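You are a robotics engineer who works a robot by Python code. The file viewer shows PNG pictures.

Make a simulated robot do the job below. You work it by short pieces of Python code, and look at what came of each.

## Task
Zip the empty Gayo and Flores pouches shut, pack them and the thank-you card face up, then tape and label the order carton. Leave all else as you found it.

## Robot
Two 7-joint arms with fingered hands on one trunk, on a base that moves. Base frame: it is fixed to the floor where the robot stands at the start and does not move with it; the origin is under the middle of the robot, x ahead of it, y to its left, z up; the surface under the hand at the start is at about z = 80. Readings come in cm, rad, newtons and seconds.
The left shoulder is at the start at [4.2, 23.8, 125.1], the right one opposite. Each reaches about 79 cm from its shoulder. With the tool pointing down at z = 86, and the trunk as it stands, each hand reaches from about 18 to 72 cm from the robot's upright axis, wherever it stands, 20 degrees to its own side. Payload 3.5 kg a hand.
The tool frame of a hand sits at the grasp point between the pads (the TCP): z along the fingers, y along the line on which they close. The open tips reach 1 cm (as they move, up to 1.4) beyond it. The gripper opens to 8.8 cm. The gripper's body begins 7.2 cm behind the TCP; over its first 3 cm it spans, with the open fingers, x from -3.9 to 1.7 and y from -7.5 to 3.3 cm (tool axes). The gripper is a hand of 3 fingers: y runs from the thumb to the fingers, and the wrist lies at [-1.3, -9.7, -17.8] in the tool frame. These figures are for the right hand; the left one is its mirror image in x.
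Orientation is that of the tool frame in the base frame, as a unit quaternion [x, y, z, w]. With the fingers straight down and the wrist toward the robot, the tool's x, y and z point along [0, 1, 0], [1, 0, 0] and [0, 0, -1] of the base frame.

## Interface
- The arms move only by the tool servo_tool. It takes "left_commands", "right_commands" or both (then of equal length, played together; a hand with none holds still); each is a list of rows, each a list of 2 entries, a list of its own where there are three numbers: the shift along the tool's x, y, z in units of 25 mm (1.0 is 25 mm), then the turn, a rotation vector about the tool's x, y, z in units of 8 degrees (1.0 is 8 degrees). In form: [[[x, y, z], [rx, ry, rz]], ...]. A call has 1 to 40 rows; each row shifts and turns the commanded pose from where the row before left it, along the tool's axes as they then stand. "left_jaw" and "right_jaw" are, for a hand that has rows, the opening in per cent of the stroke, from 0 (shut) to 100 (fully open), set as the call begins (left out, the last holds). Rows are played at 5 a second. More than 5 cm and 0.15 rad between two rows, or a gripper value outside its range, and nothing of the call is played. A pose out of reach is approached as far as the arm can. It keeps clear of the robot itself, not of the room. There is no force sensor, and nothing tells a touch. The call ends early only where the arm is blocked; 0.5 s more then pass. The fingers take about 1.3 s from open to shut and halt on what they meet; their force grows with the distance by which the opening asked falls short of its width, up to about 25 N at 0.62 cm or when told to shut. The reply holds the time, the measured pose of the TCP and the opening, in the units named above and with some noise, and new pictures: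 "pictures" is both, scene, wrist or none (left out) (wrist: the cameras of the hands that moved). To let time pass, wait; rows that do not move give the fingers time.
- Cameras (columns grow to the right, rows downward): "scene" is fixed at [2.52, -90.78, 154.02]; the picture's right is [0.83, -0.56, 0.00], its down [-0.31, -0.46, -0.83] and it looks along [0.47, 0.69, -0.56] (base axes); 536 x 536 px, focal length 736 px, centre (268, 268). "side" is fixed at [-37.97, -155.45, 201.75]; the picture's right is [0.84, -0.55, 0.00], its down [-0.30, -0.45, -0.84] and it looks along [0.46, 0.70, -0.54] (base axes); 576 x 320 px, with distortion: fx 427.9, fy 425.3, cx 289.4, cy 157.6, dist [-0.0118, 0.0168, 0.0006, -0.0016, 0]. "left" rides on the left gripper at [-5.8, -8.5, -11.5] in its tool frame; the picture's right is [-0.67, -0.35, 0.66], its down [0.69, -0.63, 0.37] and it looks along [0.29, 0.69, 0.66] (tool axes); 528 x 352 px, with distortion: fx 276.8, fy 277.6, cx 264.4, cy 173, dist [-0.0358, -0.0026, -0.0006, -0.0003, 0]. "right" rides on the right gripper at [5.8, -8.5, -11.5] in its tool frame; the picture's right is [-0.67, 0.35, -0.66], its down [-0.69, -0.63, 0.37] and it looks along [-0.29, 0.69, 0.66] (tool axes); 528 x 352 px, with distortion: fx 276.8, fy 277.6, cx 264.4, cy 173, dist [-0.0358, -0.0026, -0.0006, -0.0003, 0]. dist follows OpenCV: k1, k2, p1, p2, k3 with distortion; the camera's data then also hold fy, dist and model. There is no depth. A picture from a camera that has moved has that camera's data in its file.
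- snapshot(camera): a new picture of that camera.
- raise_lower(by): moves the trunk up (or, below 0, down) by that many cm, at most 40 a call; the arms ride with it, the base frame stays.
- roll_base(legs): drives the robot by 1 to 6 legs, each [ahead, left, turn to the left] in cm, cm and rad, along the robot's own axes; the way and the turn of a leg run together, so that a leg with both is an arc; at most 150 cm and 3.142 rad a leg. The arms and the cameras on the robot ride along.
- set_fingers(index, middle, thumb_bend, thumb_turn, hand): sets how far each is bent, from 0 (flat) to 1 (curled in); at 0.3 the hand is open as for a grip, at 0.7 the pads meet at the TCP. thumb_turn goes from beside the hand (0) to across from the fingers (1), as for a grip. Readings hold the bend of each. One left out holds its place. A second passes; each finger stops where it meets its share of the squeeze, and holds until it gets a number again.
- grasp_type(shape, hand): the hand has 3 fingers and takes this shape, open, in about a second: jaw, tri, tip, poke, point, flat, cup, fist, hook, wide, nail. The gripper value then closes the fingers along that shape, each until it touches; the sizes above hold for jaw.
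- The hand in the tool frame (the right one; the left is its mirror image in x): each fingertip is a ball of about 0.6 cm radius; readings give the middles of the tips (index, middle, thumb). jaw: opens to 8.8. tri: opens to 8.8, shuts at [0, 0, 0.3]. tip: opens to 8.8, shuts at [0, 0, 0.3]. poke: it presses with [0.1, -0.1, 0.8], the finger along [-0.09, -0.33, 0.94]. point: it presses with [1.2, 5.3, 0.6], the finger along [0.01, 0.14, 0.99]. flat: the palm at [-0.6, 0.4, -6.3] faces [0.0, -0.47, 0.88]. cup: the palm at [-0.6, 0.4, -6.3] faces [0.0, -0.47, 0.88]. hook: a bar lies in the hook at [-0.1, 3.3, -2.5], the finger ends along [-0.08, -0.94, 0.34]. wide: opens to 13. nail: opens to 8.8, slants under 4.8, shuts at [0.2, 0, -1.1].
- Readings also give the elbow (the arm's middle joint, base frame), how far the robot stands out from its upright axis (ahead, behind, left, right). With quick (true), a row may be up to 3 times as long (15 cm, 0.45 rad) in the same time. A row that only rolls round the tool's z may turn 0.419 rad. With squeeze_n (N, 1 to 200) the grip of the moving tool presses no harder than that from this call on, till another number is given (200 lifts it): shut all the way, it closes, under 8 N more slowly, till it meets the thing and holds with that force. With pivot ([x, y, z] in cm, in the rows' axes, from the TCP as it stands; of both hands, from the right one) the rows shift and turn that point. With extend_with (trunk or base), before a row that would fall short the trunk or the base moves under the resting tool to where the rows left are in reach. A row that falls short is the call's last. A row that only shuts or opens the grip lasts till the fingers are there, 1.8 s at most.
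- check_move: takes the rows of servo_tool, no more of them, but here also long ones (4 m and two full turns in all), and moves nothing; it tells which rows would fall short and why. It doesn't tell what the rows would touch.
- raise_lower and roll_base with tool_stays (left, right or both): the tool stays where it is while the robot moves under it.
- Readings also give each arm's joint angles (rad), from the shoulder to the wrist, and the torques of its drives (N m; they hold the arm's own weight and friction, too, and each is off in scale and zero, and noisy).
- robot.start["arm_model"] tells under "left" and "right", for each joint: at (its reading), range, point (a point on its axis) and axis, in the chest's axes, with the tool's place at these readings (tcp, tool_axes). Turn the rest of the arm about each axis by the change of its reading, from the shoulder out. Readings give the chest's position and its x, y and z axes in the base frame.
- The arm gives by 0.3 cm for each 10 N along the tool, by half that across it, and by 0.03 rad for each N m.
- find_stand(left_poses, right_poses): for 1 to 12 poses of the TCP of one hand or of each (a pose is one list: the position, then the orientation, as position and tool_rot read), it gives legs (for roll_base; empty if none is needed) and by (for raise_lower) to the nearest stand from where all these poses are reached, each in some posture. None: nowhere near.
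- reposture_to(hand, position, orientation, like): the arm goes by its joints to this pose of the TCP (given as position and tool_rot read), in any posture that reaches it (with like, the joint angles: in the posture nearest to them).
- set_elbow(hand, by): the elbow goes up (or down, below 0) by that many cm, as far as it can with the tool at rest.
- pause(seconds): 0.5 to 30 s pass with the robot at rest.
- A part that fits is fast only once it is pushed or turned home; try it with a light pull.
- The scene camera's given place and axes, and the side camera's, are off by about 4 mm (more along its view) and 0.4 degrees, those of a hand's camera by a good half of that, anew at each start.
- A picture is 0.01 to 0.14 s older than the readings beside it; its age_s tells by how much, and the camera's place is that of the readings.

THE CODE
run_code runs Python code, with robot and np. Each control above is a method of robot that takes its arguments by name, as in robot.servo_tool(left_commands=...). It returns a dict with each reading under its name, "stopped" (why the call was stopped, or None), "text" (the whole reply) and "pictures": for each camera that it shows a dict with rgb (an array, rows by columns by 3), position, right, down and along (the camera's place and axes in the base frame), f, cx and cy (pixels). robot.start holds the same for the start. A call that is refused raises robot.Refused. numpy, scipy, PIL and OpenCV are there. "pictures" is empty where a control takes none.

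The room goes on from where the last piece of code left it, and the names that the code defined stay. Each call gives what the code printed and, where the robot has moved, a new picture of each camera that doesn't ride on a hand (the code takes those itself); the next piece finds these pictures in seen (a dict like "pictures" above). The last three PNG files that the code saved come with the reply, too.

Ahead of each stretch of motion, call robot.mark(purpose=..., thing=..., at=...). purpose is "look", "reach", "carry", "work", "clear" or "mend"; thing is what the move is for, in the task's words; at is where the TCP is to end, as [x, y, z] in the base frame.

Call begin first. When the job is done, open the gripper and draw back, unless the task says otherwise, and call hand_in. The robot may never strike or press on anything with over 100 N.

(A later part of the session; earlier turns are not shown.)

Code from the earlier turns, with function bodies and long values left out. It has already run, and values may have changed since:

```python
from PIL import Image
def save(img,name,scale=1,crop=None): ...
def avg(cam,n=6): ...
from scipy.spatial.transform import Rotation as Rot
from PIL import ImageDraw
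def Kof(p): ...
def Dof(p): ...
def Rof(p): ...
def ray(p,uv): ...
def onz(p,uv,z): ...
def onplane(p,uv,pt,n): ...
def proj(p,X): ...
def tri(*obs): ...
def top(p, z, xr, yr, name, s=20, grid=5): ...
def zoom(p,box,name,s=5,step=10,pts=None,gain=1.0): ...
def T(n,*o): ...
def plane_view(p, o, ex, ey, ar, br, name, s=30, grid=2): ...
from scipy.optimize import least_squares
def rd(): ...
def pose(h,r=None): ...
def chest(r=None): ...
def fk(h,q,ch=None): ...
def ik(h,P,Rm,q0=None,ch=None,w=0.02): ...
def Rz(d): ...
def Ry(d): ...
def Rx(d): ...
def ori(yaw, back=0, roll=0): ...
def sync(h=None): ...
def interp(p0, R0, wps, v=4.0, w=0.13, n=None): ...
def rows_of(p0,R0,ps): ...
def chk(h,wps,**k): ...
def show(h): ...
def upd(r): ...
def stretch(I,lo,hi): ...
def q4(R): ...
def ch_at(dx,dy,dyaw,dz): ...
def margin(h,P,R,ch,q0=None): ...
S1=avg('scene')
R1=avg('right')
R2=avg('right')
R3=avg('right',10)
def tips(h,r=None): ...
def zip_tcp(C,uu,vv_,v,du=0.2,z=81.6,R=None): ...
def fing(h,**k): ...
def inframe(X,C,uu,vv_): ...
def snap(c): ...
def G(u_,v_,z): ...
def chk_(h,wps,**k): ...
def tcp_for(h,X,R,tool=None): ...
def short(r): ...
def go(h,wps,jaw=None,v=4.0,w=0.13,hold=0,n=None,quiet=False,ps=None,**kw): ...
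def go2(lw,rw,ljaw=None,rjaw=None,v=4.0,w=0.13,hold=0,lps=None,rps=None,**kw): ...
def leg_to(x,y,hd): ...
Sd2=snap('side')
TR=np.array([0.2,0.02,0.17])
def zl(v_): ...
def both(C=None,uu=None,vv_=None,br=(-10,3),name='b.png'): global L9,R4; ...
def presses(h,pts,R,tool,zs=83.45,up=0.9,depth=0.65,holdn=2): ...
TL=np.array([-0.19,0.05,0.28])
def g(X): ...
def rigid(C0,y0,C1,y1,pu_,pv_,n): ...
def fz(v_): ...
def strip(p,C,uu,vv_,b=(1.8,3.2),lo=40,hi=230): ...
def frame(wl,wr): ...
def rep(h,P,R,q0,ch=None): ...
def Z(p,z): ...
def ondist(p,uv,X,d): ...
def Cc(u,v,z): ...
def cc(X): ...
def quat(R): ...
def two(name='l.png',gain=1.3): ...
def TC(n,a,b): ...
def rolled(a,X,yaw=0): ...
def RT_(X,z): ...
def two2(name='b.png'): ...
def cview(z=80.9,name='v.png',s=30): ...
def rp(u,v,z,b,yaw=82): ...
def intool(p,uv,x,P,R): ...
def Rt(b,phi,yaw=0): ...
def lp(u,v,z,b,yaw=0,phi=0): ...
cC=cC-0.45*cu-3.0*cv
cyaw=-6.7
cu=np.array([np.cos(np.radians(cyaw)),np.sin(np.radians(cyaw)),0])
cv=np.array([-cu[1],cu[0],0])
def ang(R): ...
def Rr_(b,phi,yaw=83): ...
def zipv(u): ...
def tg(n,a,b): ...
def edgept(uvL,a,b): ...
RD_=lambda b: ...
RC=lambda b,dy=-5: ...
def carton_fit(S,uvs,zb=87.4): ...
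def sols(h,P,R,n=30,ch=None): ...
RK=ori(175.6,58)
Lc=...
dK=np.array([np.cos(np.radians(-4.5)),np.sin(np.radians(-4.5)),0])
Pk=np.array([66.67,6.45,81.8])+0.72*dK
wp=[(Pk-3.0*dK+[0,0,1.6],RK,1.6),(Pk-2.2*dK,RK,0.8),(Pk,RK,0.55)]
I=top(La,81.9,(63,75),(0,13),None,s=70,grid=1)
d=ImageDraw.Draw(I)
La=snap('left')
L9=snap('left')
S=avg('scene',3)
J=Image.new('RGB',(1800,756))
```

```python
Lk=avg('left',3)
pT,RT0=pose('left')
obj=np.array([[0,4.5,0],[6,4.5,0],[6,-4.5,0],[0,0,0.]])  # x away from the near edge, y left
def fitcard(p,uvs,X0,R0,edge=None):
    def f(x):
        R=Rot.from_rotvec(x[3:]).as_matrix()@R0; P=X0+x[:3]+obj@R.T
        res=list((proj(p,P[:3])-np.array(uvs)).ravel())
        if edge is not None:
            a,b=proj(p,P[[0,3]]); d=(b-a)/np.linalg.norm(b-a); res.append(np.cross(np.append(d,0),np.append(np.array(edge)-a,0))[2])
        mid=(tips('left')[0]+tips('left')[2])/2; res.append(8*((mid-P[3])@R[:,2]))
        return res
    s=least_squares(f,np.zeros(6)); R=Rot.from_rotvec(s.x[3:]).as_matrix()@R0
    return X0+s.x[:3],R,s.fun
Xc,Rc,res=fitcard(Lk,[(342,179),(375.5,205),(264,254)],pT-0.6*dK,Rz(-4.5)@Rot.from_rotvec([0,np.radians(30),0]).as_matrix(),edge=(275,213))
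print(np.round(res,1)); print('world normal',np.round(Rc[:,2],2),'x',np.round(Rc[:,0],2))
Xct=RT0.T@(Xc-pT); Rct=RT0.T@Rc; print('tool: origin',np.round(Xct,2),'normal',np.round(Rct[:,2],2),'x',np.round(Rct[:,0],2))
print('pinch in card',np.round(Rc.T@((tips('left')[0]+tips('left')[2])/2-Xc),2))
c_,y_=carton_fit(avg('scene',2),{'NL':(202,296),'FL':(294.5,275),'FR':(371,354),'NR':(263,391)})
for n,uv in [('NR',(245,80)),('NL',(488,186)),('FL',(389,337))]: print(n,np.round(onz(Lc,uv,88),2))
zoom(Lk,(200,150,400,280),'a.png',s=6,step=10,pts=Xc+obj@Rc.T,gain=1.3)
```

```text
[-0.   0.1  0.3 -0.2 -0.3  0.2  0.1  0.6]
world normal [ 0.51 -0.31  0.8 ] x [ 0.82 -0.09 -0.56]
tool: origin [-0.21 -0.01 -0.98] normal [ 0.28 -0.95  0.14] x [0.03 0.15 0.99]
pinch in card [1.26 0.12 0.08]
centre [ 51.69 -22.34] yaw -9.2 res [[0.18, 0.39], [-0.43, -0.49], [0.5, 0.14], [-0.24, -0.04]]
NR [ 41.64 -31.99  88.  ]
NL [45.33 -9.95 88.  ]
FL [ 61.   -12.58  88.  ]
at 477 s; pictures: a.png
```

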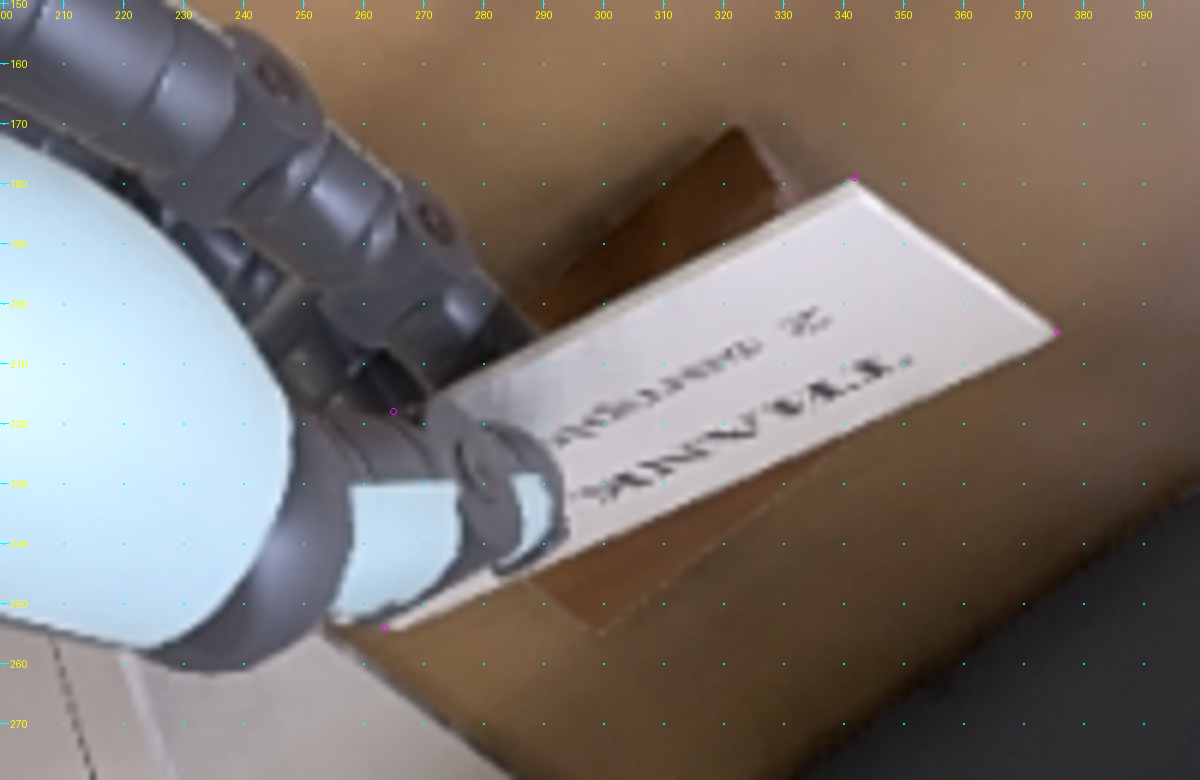

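```python
def set_carton(c,yaw):
    global cC,cyaw,cu,cv
    cC=np.array([c[0],c[1],0.]); cyaw=yaw
    cu=np.array([np.cos(np.radians(cyaw)),np.sin(np.radians(cyaw)),0]); cv=np.array([-cu[1],cu[0],0])
set_carton((51.35,-22.3),-9.4)
def hand_for_card(yawx,tilt): return Rz(yawx)@Rot.from_rotvec([0,np.radians(tilt),0]).as_matrix()@Rct.T
Rf=hand_for_card(cyaw+85,46)
Pf=Cc(0,-1.2,85.0); corners=Pf+Rf@Xct+np.array([[0,4.5,0],[6,4.5,0],[6,-4.5,0],[0,-4.5,0]])@(Rf@Rct).T
print([np.round(cc(c),1) for c in corners], 'cam',np.round(cc(Pf+Rf@[-5.8,-8.5,-11.5]),1),'wrist',np.round(cc(Pf+Rf@[1.3,-9.7,-17.8]),1))
wp=[(np.array([62.5,6,93.]),hand_for_card(3,34),2.5),(np.array([58,0,100.]),hand_for_card(25,36),3.0),(np.array([53,-15,100.]),hand_for_card(60,40),3.5),(Cc(0,-1.2,92),Rf,2.5),(Pf+[0,0,1.5],Rf,1.6),(Pf,Rf,0.6)]
t_=chk_('left',wp); print(t_)
if t_.startswith('every'):
    robot.mark(purpose='carry',thing='thank-you card',at=list(map(float,Pf)))
    go('left',wp)
    L9=snap('left'); S=avg('scene',2)
    zoom(L9,(0,0,528,352),'a.png',s=2,step=40,gain=1.3); zoom(S,(150,200,420,440),'c.png',s=4,step=20,gain=1.2)
```

```text
[array([-4.7, -1.6, 85.6]), array([-4.3,  2.5, 81.3]), array([ 4.6,  1.8, 81.3]), array([ 4.3, -2.4, 85.6])] cam [-7.5 -6.  97.6] wrist [ -0.8  -9.3 103.6]
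every row is in reach
left t 482.8 pos [ 51.27 -23.34  85.08] err [0.12 0.14 0.08] rot err deg [0.04 0.04 0.03] w 0.01 bend [0.69, 0.64, 0.71, 1.0] tips [[-0.53, 0.69, 0.34], [0.92, 1.22, 0.41], [-0.01, -0.53, 0.23]] 
  q [1.286, 0.145, -1.269, 1.283, 1.705, -2.143, 0.651] tq [12.15, 1.88, 4.64, 2.21, -0.06, -0.15, 0.03] elbow [44.1, -3.22, 107.34] stopped None
at 483 s; pictures: scene, side, a.png, c.png
```

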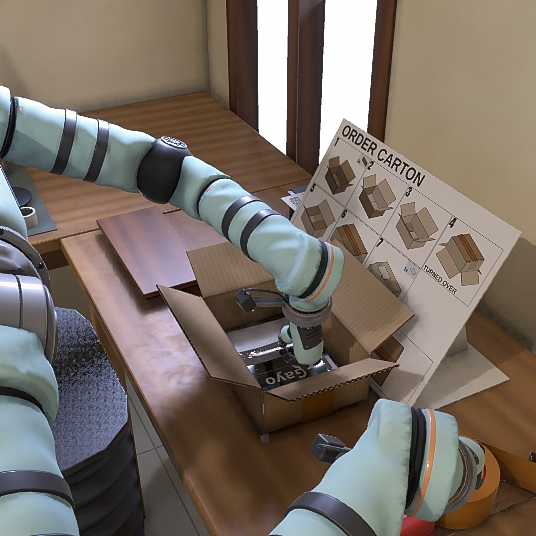

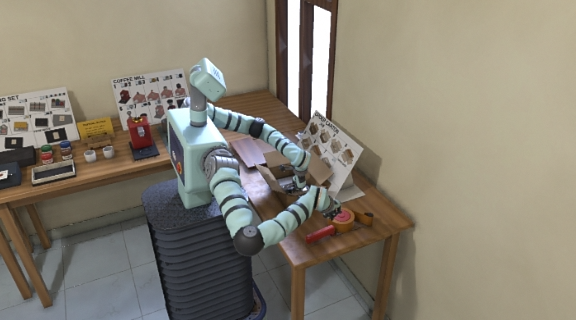

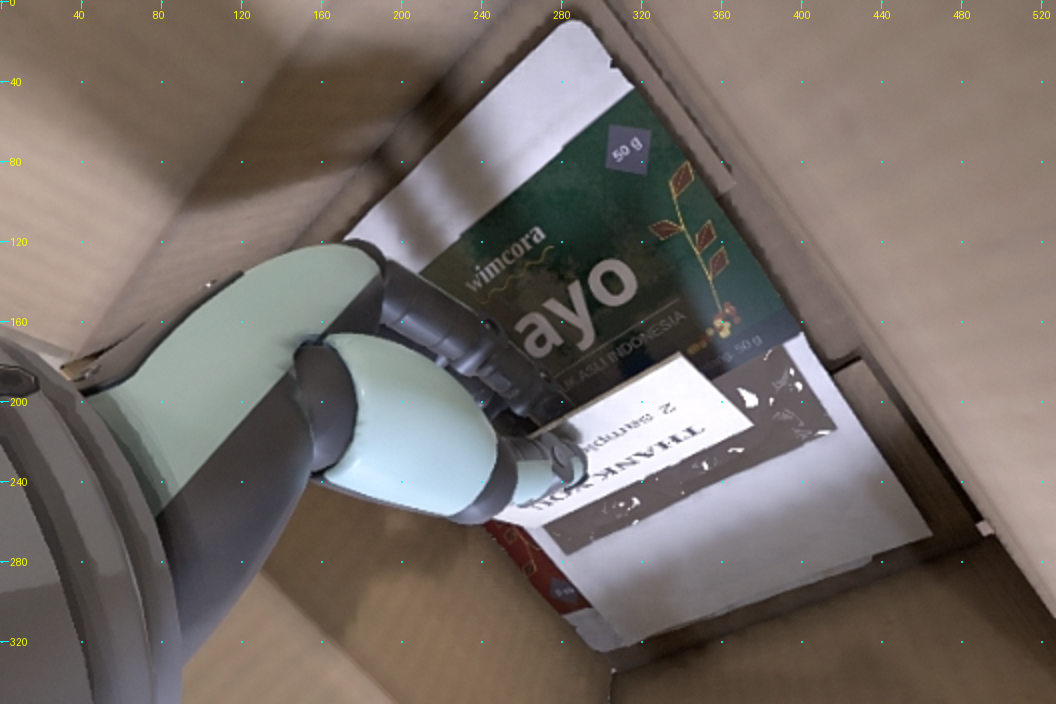

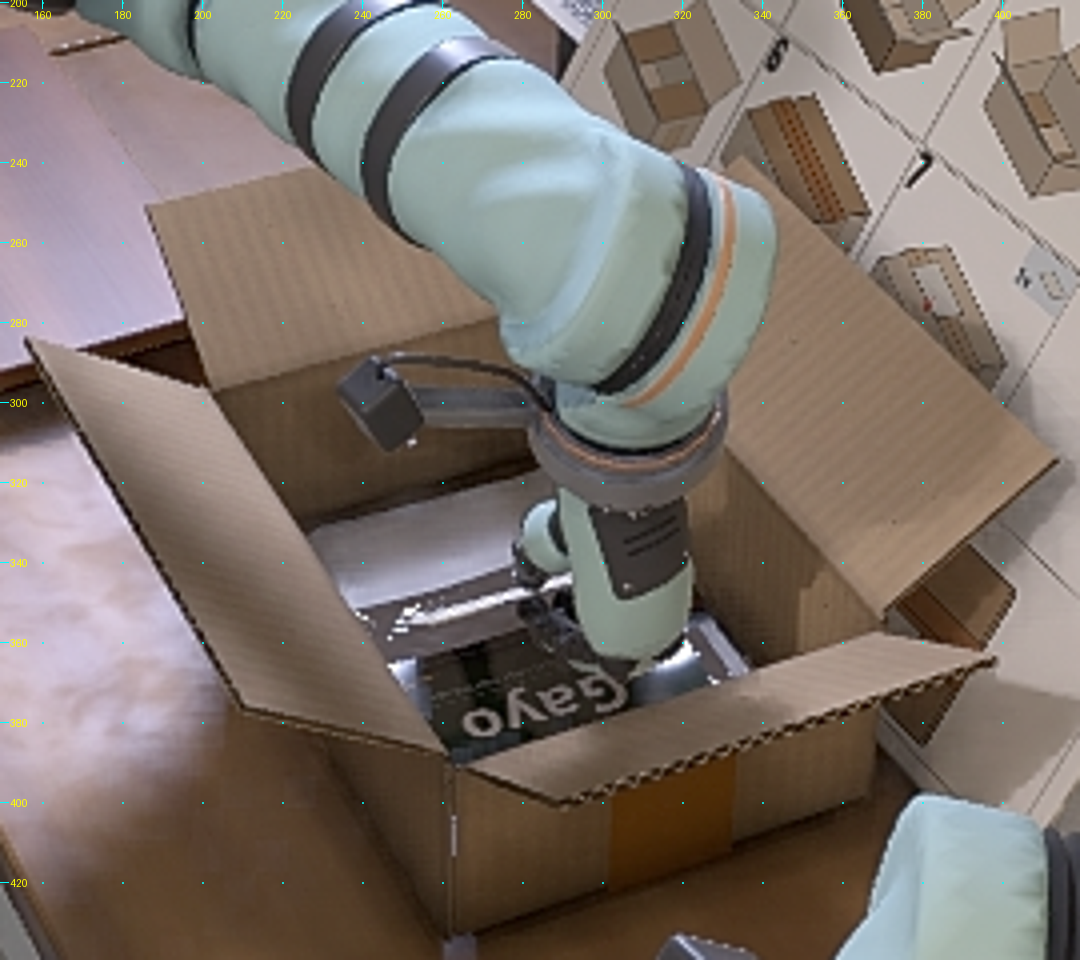

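```python
robot.mark(purpose='clear',thing='thank-you card',at=list(map(float,Cc(0,-2,97))))
fing('left',thumb_bend=0.55)
go('left',[(Pf-2.0*cv+[0,0,1.8],Rf,0.9),(Pf-2.6*cv+[0,0,5],Rf,1.6),(Cc(-0.5,0,96),ori(cyaw-80,35),2.5)])
L9=snap('left'); S=avg('scene',2)
zoom(L9,(0,0,528,352),'a.png',s=2,step=40,gain=1.3); zoom(S,(150,200,420,440),'c.png',s=4,step=20,gain=1.2)
```

```text
left t 484.4 bend [0.69, 0.64, 0.6, 1.0] w 1.33 tips [[-0.53, 0.69, 0.34], [0.92, 1.22, 0.41], [0.17, -2.08, 0.28]] None
left t 486.8 pos [ 50.95 -22.14  95.98] err [ 0.09  0.08 -0.02] rot err deg [ 0.17 -0.14 -0.16] w 1.63 bend [0.69, 0.64, 0.6, 1.0] tips [[-0.53, 0.69, 0.34], [0.92, 1.22, 0.41], [0.22, -2.33, 0.29]] 
  q [1.344, 0.394, -1.021, 1.578, 2.032, -2.161, 0.675] tq [13.5, 3.0, 5.04, 1.74, 0.02, -0.03, 0.03] elbow [46.85, 3.59, 111.76] stopped None
at 487 s; pictures: scene, side, a.png, c.png
```

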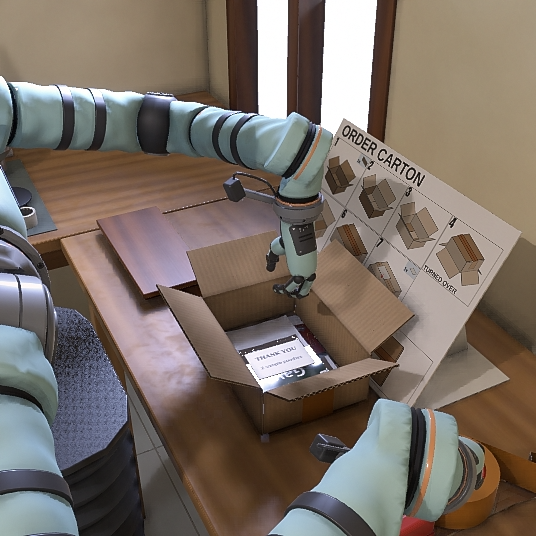

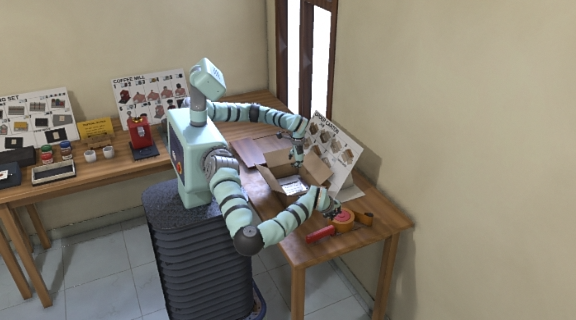

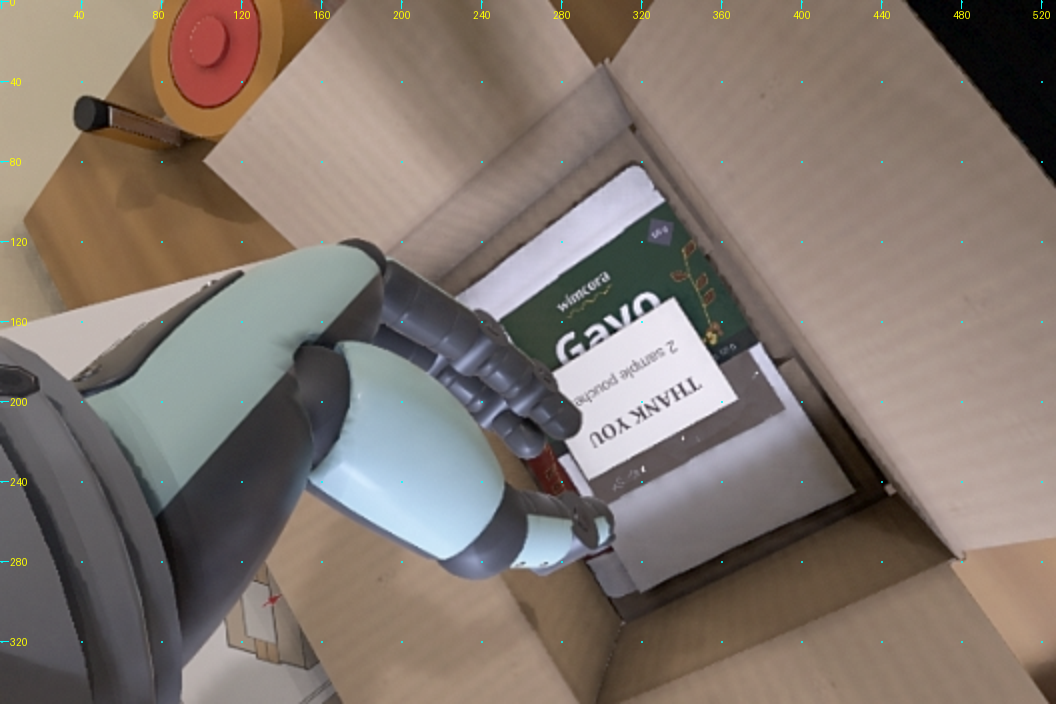

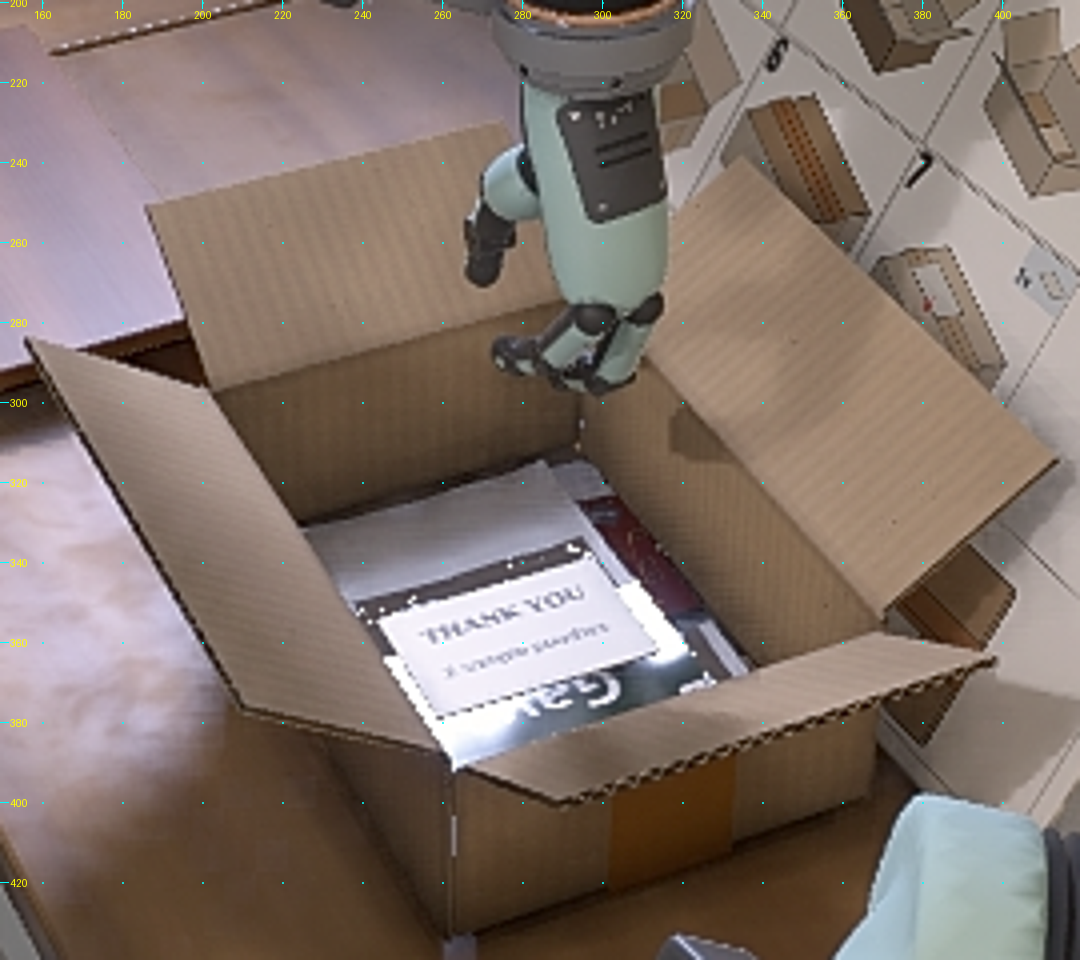

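```python
R5=avg('right',5)
J=Image.new('RGB',(2112,1408))
for i,p in enumerate([R1,R2,R3,R5]): J.paste(zoom(p,(0,0,528,352),None,s=2,step=40,gain=1.3),((i%2)*1056,(i//2)*704)); print(np.round(p['position'],1))
J.save('a.png')
# guide board rectified
b0=np.array([64.5,0.6,80]); b1=np.array([59,-41.3,80]); ex=(b1-b0)/np.linalg.norm(b1-b0); nb=np.array([-ex[1],ex[0],0]); ey=nb*np.sin(np.radians(30))+np.array([0,0,np.cos(np.radians(30))])
S=avg('scene',8)
plane_view(S,b0,ex,ey,(-1,44),(-1,32),'b.png',s=32,grid=50)
```

```text
[ 31.6 -34.  121.7]
[ 39.1 -43.9 121.6]
[ 39.1 -43.8 109.8]
[ 31.8 -58.6 106.7]
at 487 s; pictures: b.png
```

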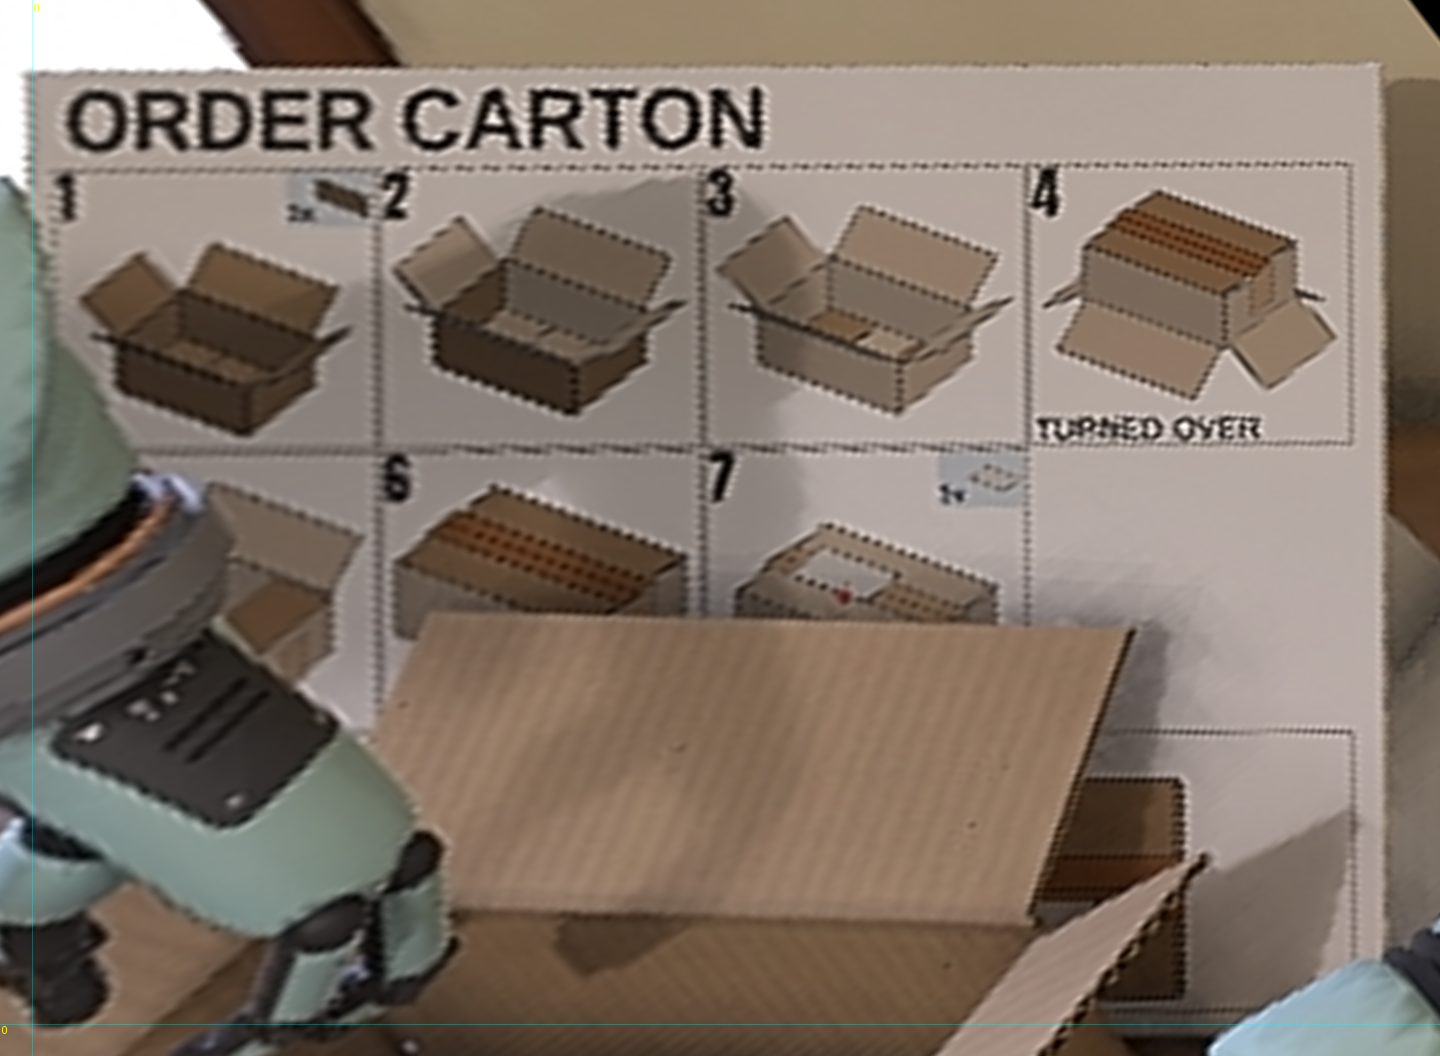

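```python
J=Image.new('RGB',(1584,1056))
for i,p in enumerate([R1,R2,R3,R5]): J.paste(zoom(p,(0,0,528,352),None,s=2,step=40,gain=1.3).resize((792,528),Image.LANCZOS),((i%2)*792,(i//2)*528))
J.save('a.png')
zoom(S1,(370,400,536,536),'c.png',s=8,step=10,gain=1.2)
zoom(Sd2,(290,195,390,255),'b.png',s=13,step=10,gain=1.2)
```

```text
at 487 s; pictures: a.png, c.png, b.png
```

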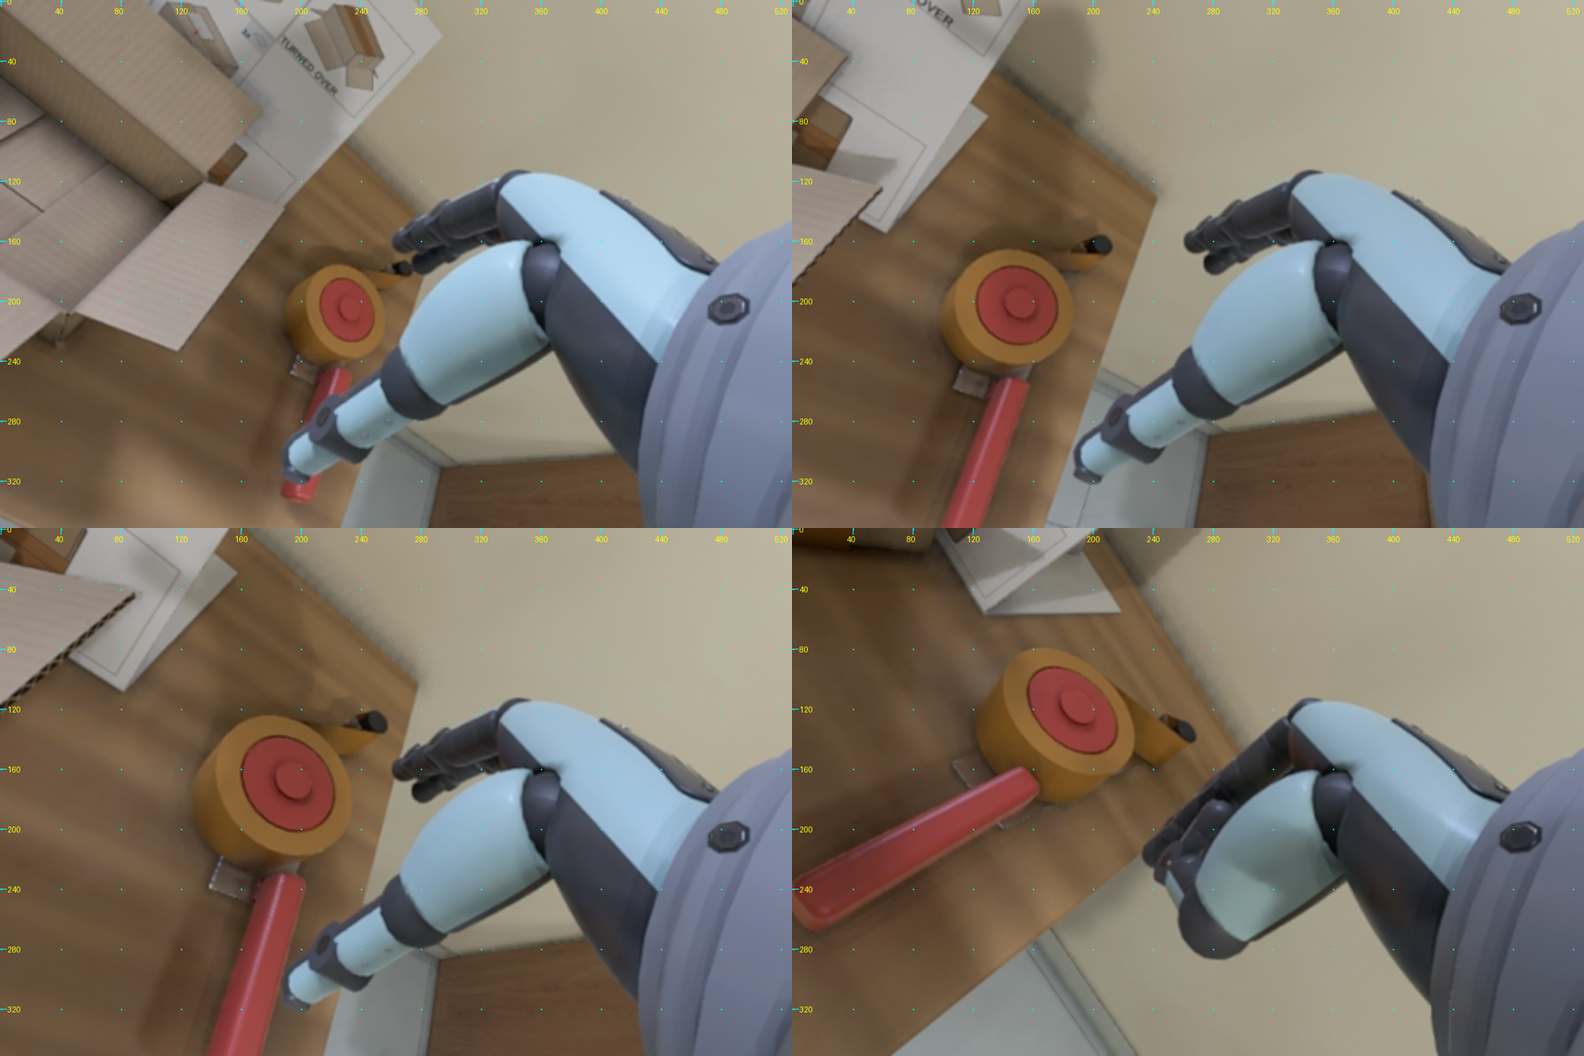

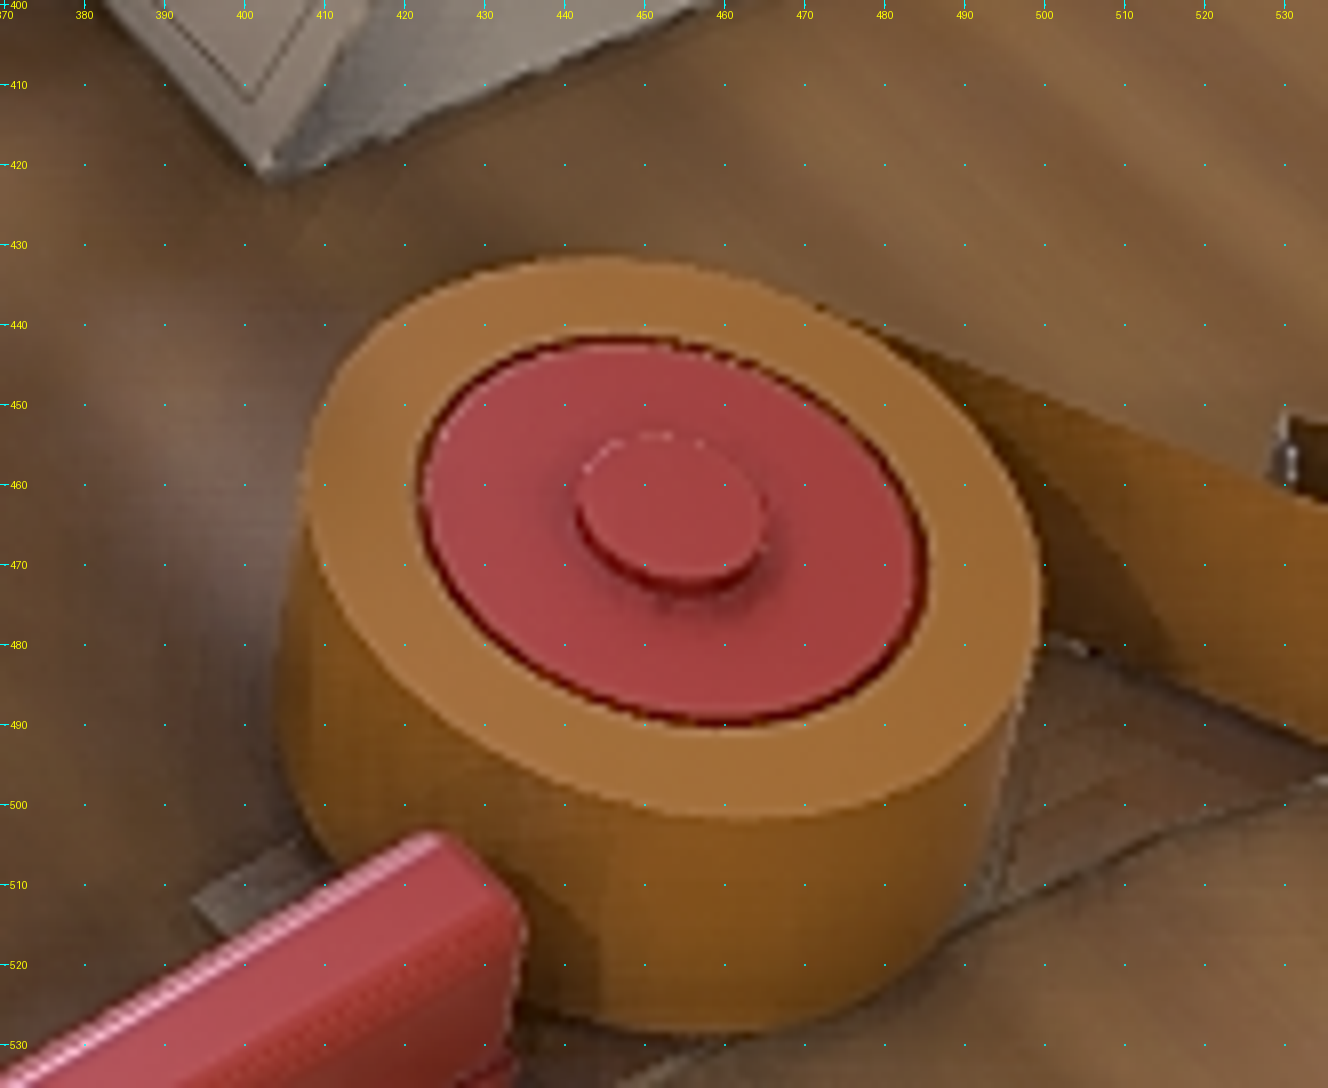

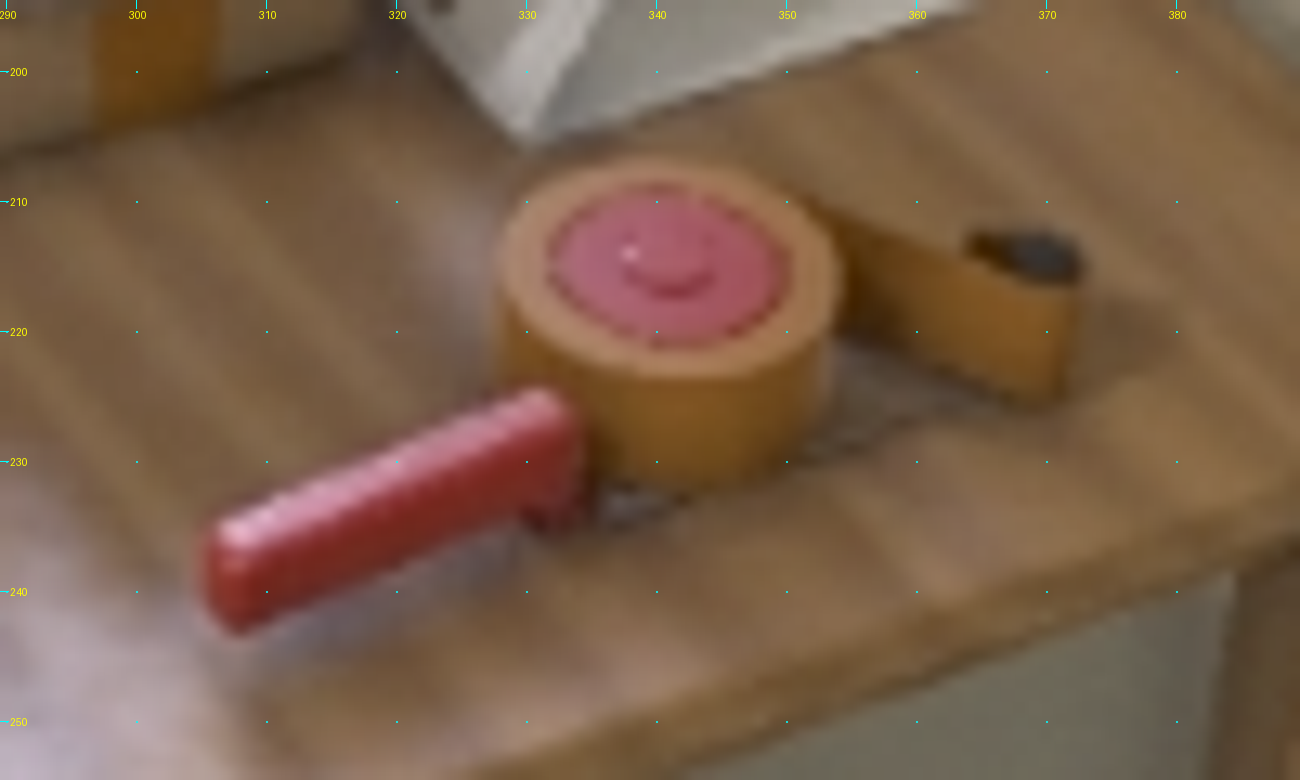

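```python
L9=avg('left',12); R5=avg('right',12)
J=Image.new('RGB',(1560,1300))
J.paste(zoom(L9,(25,35,105,95),None,s=10,step=10,gain=1.5),(0,0))
J.paste(zoom(R5,(210,100,280,170),None,s=10,step=10,gain=1.5),(820,0))
J.paste(zoom(R3,(195,105,270,160),None,s=10,step=10,gain=1.5),(0,720))
J.paste(zoom(R2,(155,140,225,190),None,s=10,step=10,gain=1.5),(820,720))
J.save('a.png')
J=Image.new('RGB',(1600,1100))
J.paste(top(R3,85.3,(32,72),(-66,-44),None,s=25,grid=2),(0,0)); J.paste(top(R5,85.3,(32,72),(-66,-44),None,s=25,grid=2),(530,0)); J.paste(top(R2,85.3,(32,72),(-66,-44),None,s=25,grid=2),(1060,0)); J.save('b.png')
```

```text
at 487 s; pictures: a.png, b.png
```

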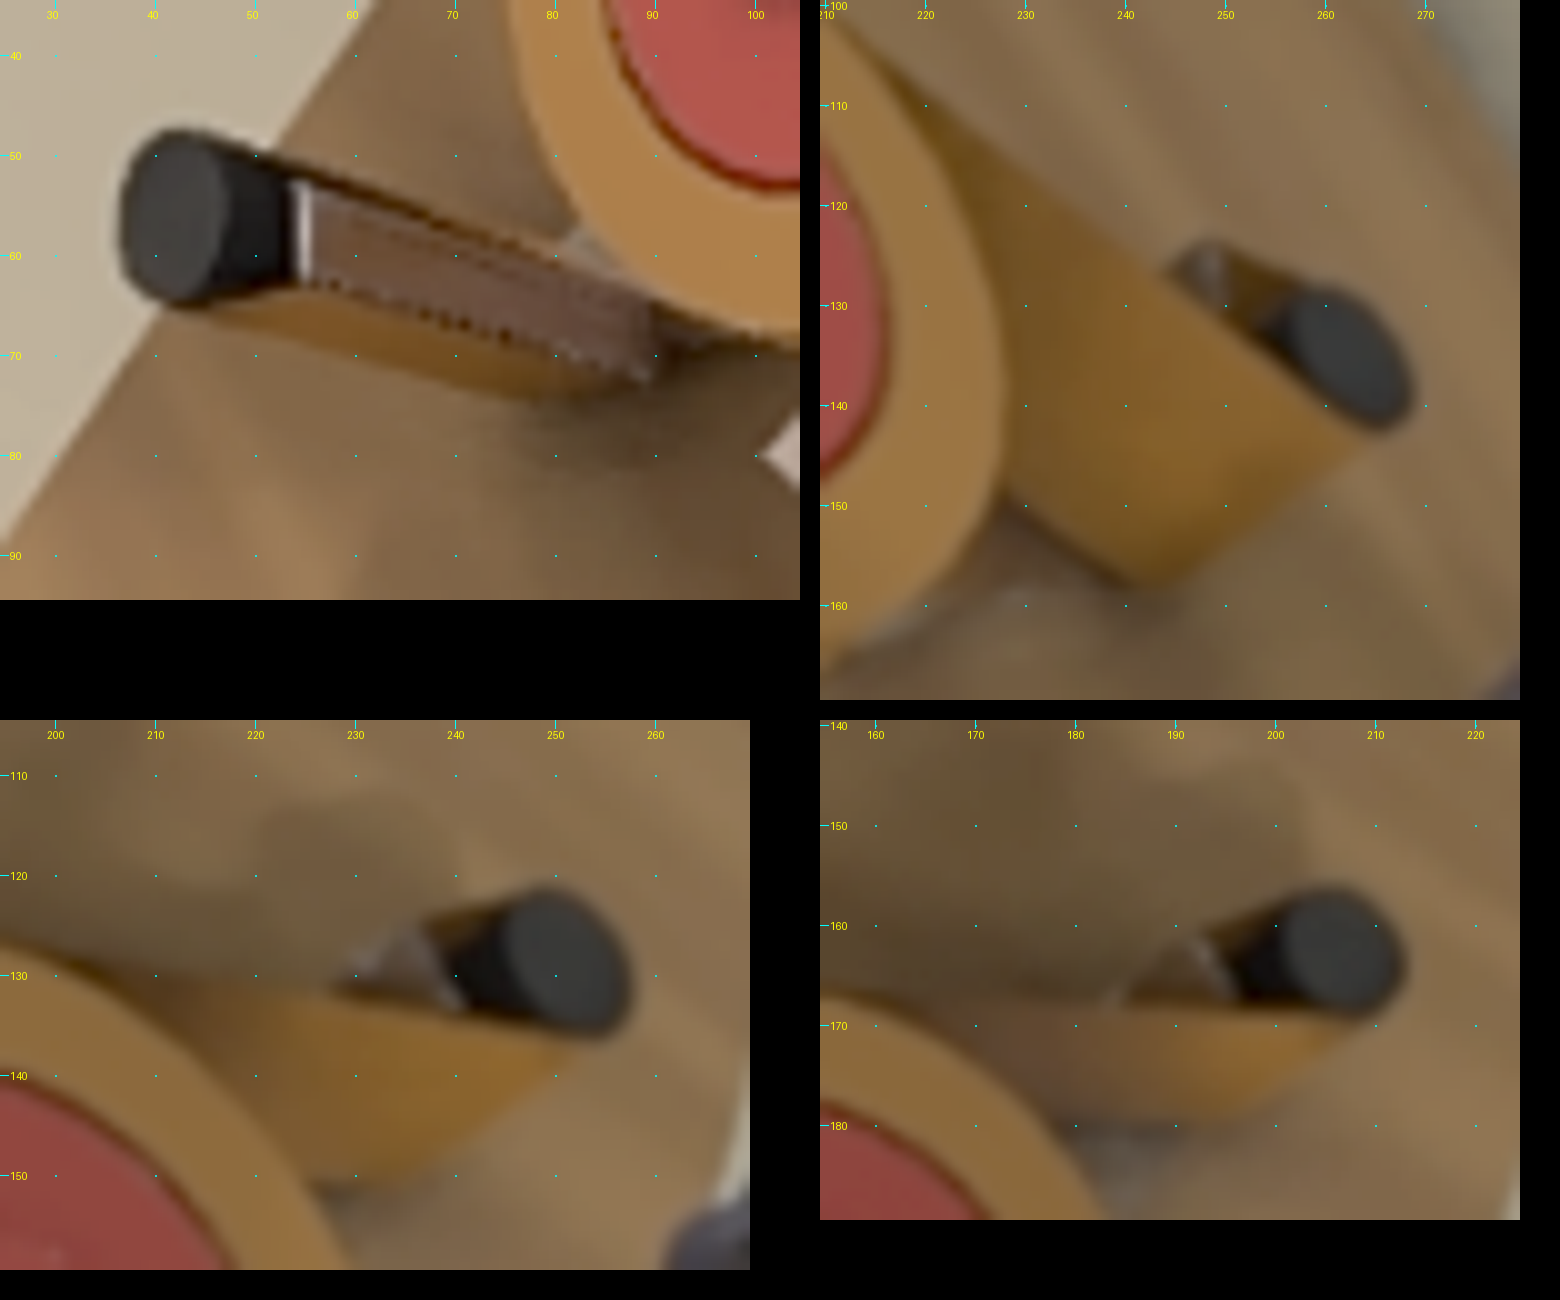

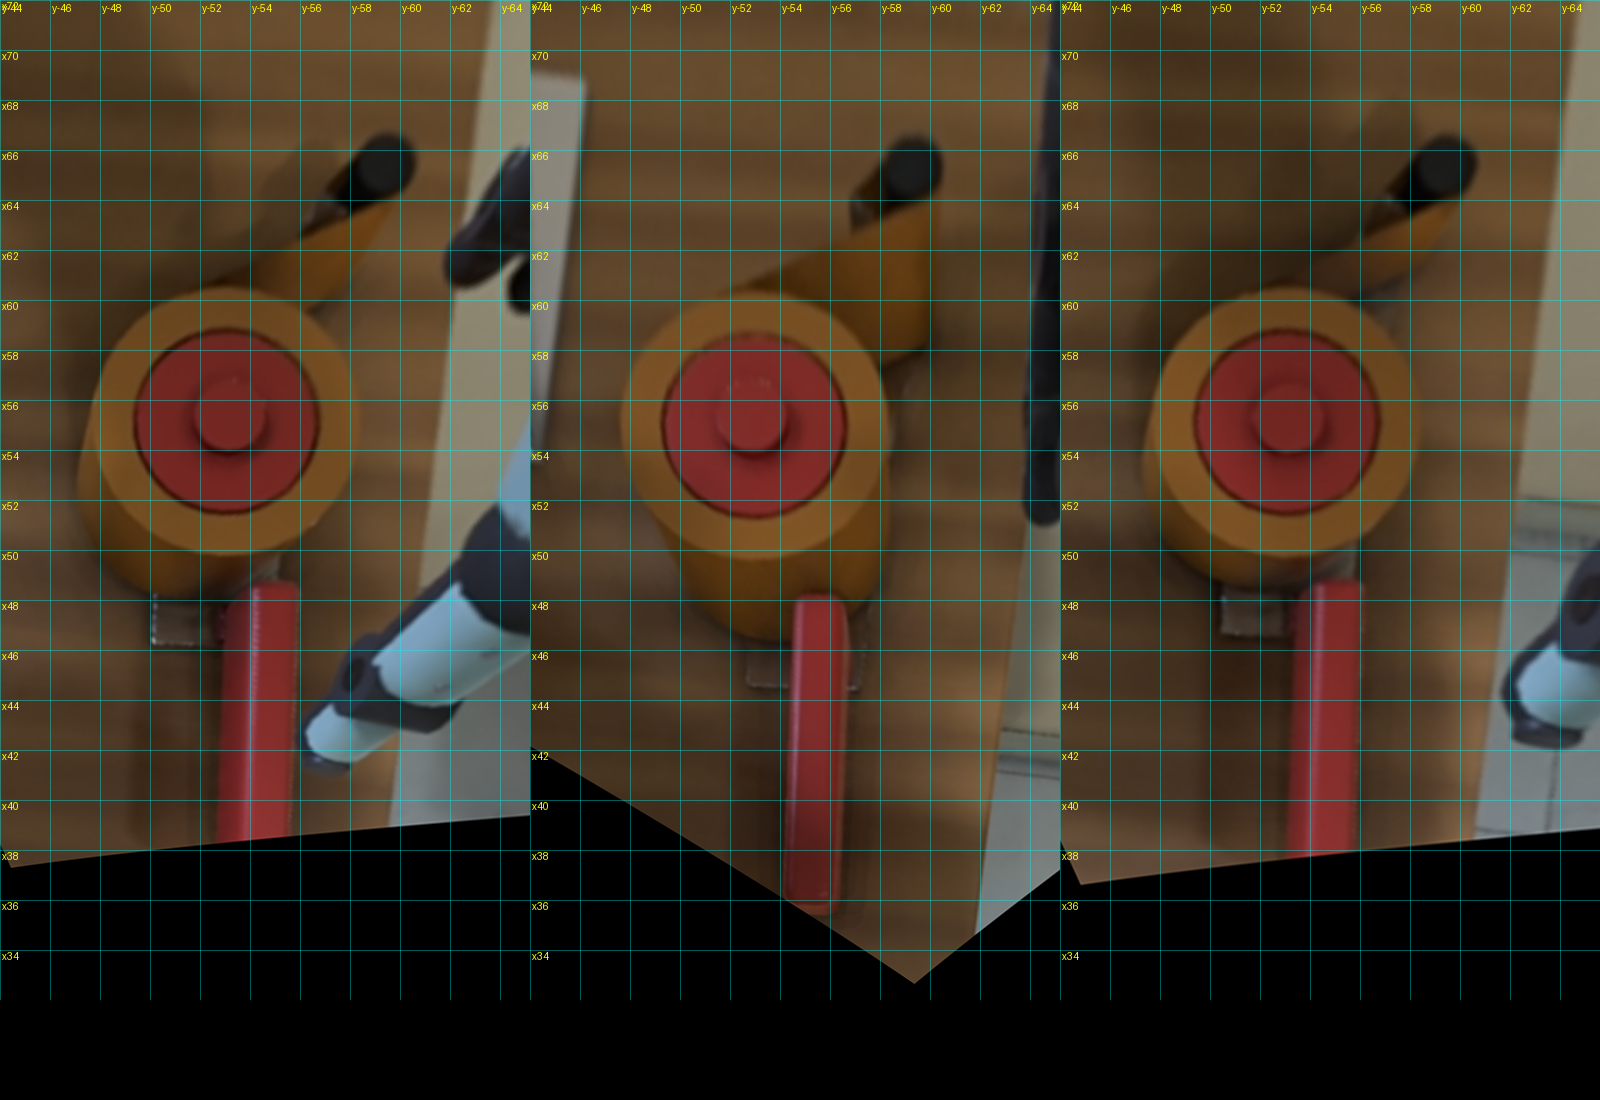

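```python
S=avg('scene',4)
def tc(n,a,b):
    X,e=tri((L9,a),(S,b)); print(n,np.round(cc(X),2),np.round(e,2)); return X
for n,uv in [('NR',(302,32)),('NL',(480,278))]: print(n,np.round(cc(onz(L9,uv,88)),2))
for n,uv in [('floor NR',(316,64)),('floor NL',(446,245)),('floor FL',(311,311))]: print(n,np.round(cc(onz(L9,uv,80.7)),2))
print('right flap far tip',np.round(cc(onz(L9,(101,80),92.6)),2))
for n,uv in [('Lflap near',(186,250.5)),('Lflap far',(274.5,229.5)),('Nflap left',(156,284.5)),('Nflap right',(210.5,376.5)),('Rflap near',(289,400)),('Rflap far',(398,364.5)),('Fflap right',(413.5,314.5)),('Fflap left',(335,239))]:
    print(n,[np.round(cc(onz(S,uv,z-0.6)),1) for z in (92.0,92.6,93.2)])
def flap_tip(al,r=6.0):
    a=np.radians(al)
    if al<=80:
        e=np.array([8*np.cos(a)+0.75,8*np.sin(a)-1.6])
        return e
    if al<100:
        t=(al-80)/20; return (1-t)*flap_tip(80)+t*flap_tip(100)
    return r*np.array([np.cos(a),np.sin(a)])+0.8*np.array([np.sin(a),-np.cos(a)])
als=[35,48,62,76,92,108,124,140,156,172,188,202,215]
def short_path(h):
    sg=1 if h=='left' else -1; tool=TL if h=='left' else TR; out=[]
    for al in als:
        o,z=flap_tip(al); b=np.interp(al,[35,90,180,215],[-28,-25,0,6])
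        R_=ori(cyaw-sg*68,b); out.append((tcp_for(h,Cc(0,sg*(11.3+o),88+z),R_,tool),R_))
    return out
for h in ('left','right'):
    q=np.array(rd()[h+'_joint angles']); sp=short_path(h)
    for k in (0,4,8,12):
        q,t_=rep(h,*sp[k],q); print(h,als[k],t_)
print(TL)
```

```text
NR [ -7.86 -11.11  88.  ]
NL [-7.95 11.19 88.  ]
floor NR [ -7.61 -10.88  80.7 ]
floor NL [-7.68 10.98 80.7 ]
floor FL [ 7.88 11.   80.7 ]
right flap far tip [  7.43 -17.68  92.6 ]
Lflap near [array([-7.3, 18.9, 91.4]), array([-7.6, 18. , 92. ]), array([-7.8, 17.1, 92.6])]
Lflap far [array([ 8.2, 18.9, 91.4]), array([ 7.8, 17.9, 92. ]), array([ 7.3, 17. , 92.6])]
Nflap left [array([-14.4,  12. ,  91.4]), array([-14.7,  11.1,  92. ]), array([-14.9,  10.3,  92.6])]
Nflap right [array([-14.4, -10.1,  91.4]), array([-14.6, -10.7,  92. ]), array([-14.8, -11.3,  92.6])]
Rflap near [array([ -7.4, -17.9,  91.4]), array([ -7.6, -18.5,  92. ]), array([ -7.9, -19. ,  92.6])]
Rflap far [array([  8.1, -18.1,  91.4]), array([  7.7, -18.6,  92. ]), array([  7.2, -19.2,  92.6])]
Fflap right [array([ 15.9, -10.1,  91.4]), array([ 15.4, -10.8,  92. ]), array([ 14.8, -11.4,  92.6])]
Fflap left [array([15.8, 12. , 91.4]), array([15.3, 11.2, 92. ]), array([14.8, 10.3, 92.6])]
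left 35 e 0.0 q [ 0.29  0.3   0.25  1.85  1.96 -1.91 -0.38] marg 0.66 elbow [26. 14. 91.] wrist [ 52.  13. 102.]
left 92 e 0.0 q [ 0.36  0.24  0.11  1.99  1.79 -1.9  -0.16] marg 0.52 elbow [28. 11. 91.] wrist [ 51.   6. 107.]
left 156 e 0.0 q [ 0.49  0.19 -0.16  1.96  1.52 -2.03  0.11] marg 0.56 elbow [31.  8. 92.] wrist [ 51.  -4. 108.]
left 215 e 0.0 q [ 0.5   0.17 -0.28  1.81  1.36 -2.06  0.11] marg 0.57 elbow [31.  7. 92.] wrist [ 52.  -9. 104.]
right 35 e 0.0 q [ 0.2   0.73 -0.12  1.96  1.9  -1.2  -0.52] marg 0.55 elbow [ 13. -62.  96.] wrist [ 41. -56. 102.]
right 92 e 0.0 q [ 0.36  0.68 -0.25  2.07  1.65 -1.25 -0.16] marg 0.44 elbow [ 18. -61.  96.] wrist [ 42. -49. 106.]
right 156 e 0.0 q [ 0.62  0.57 -0.52  2.    1.44 -1.53  0.25] marg 0.51 elbow [ 26. -57.  97.] wrist [ 45. -39. 108.]
right 215 e 0.0 q [ 0.67  0.5  -0.66  1.84  1.37 -1.63  0.31] marg 0.67 elbow [ 27. -55.  97.] wrist [ 48. -36. 104.]
[-0.19  0.05  0.28]
at 487 s; pictures: none, as the robot has not moved
```

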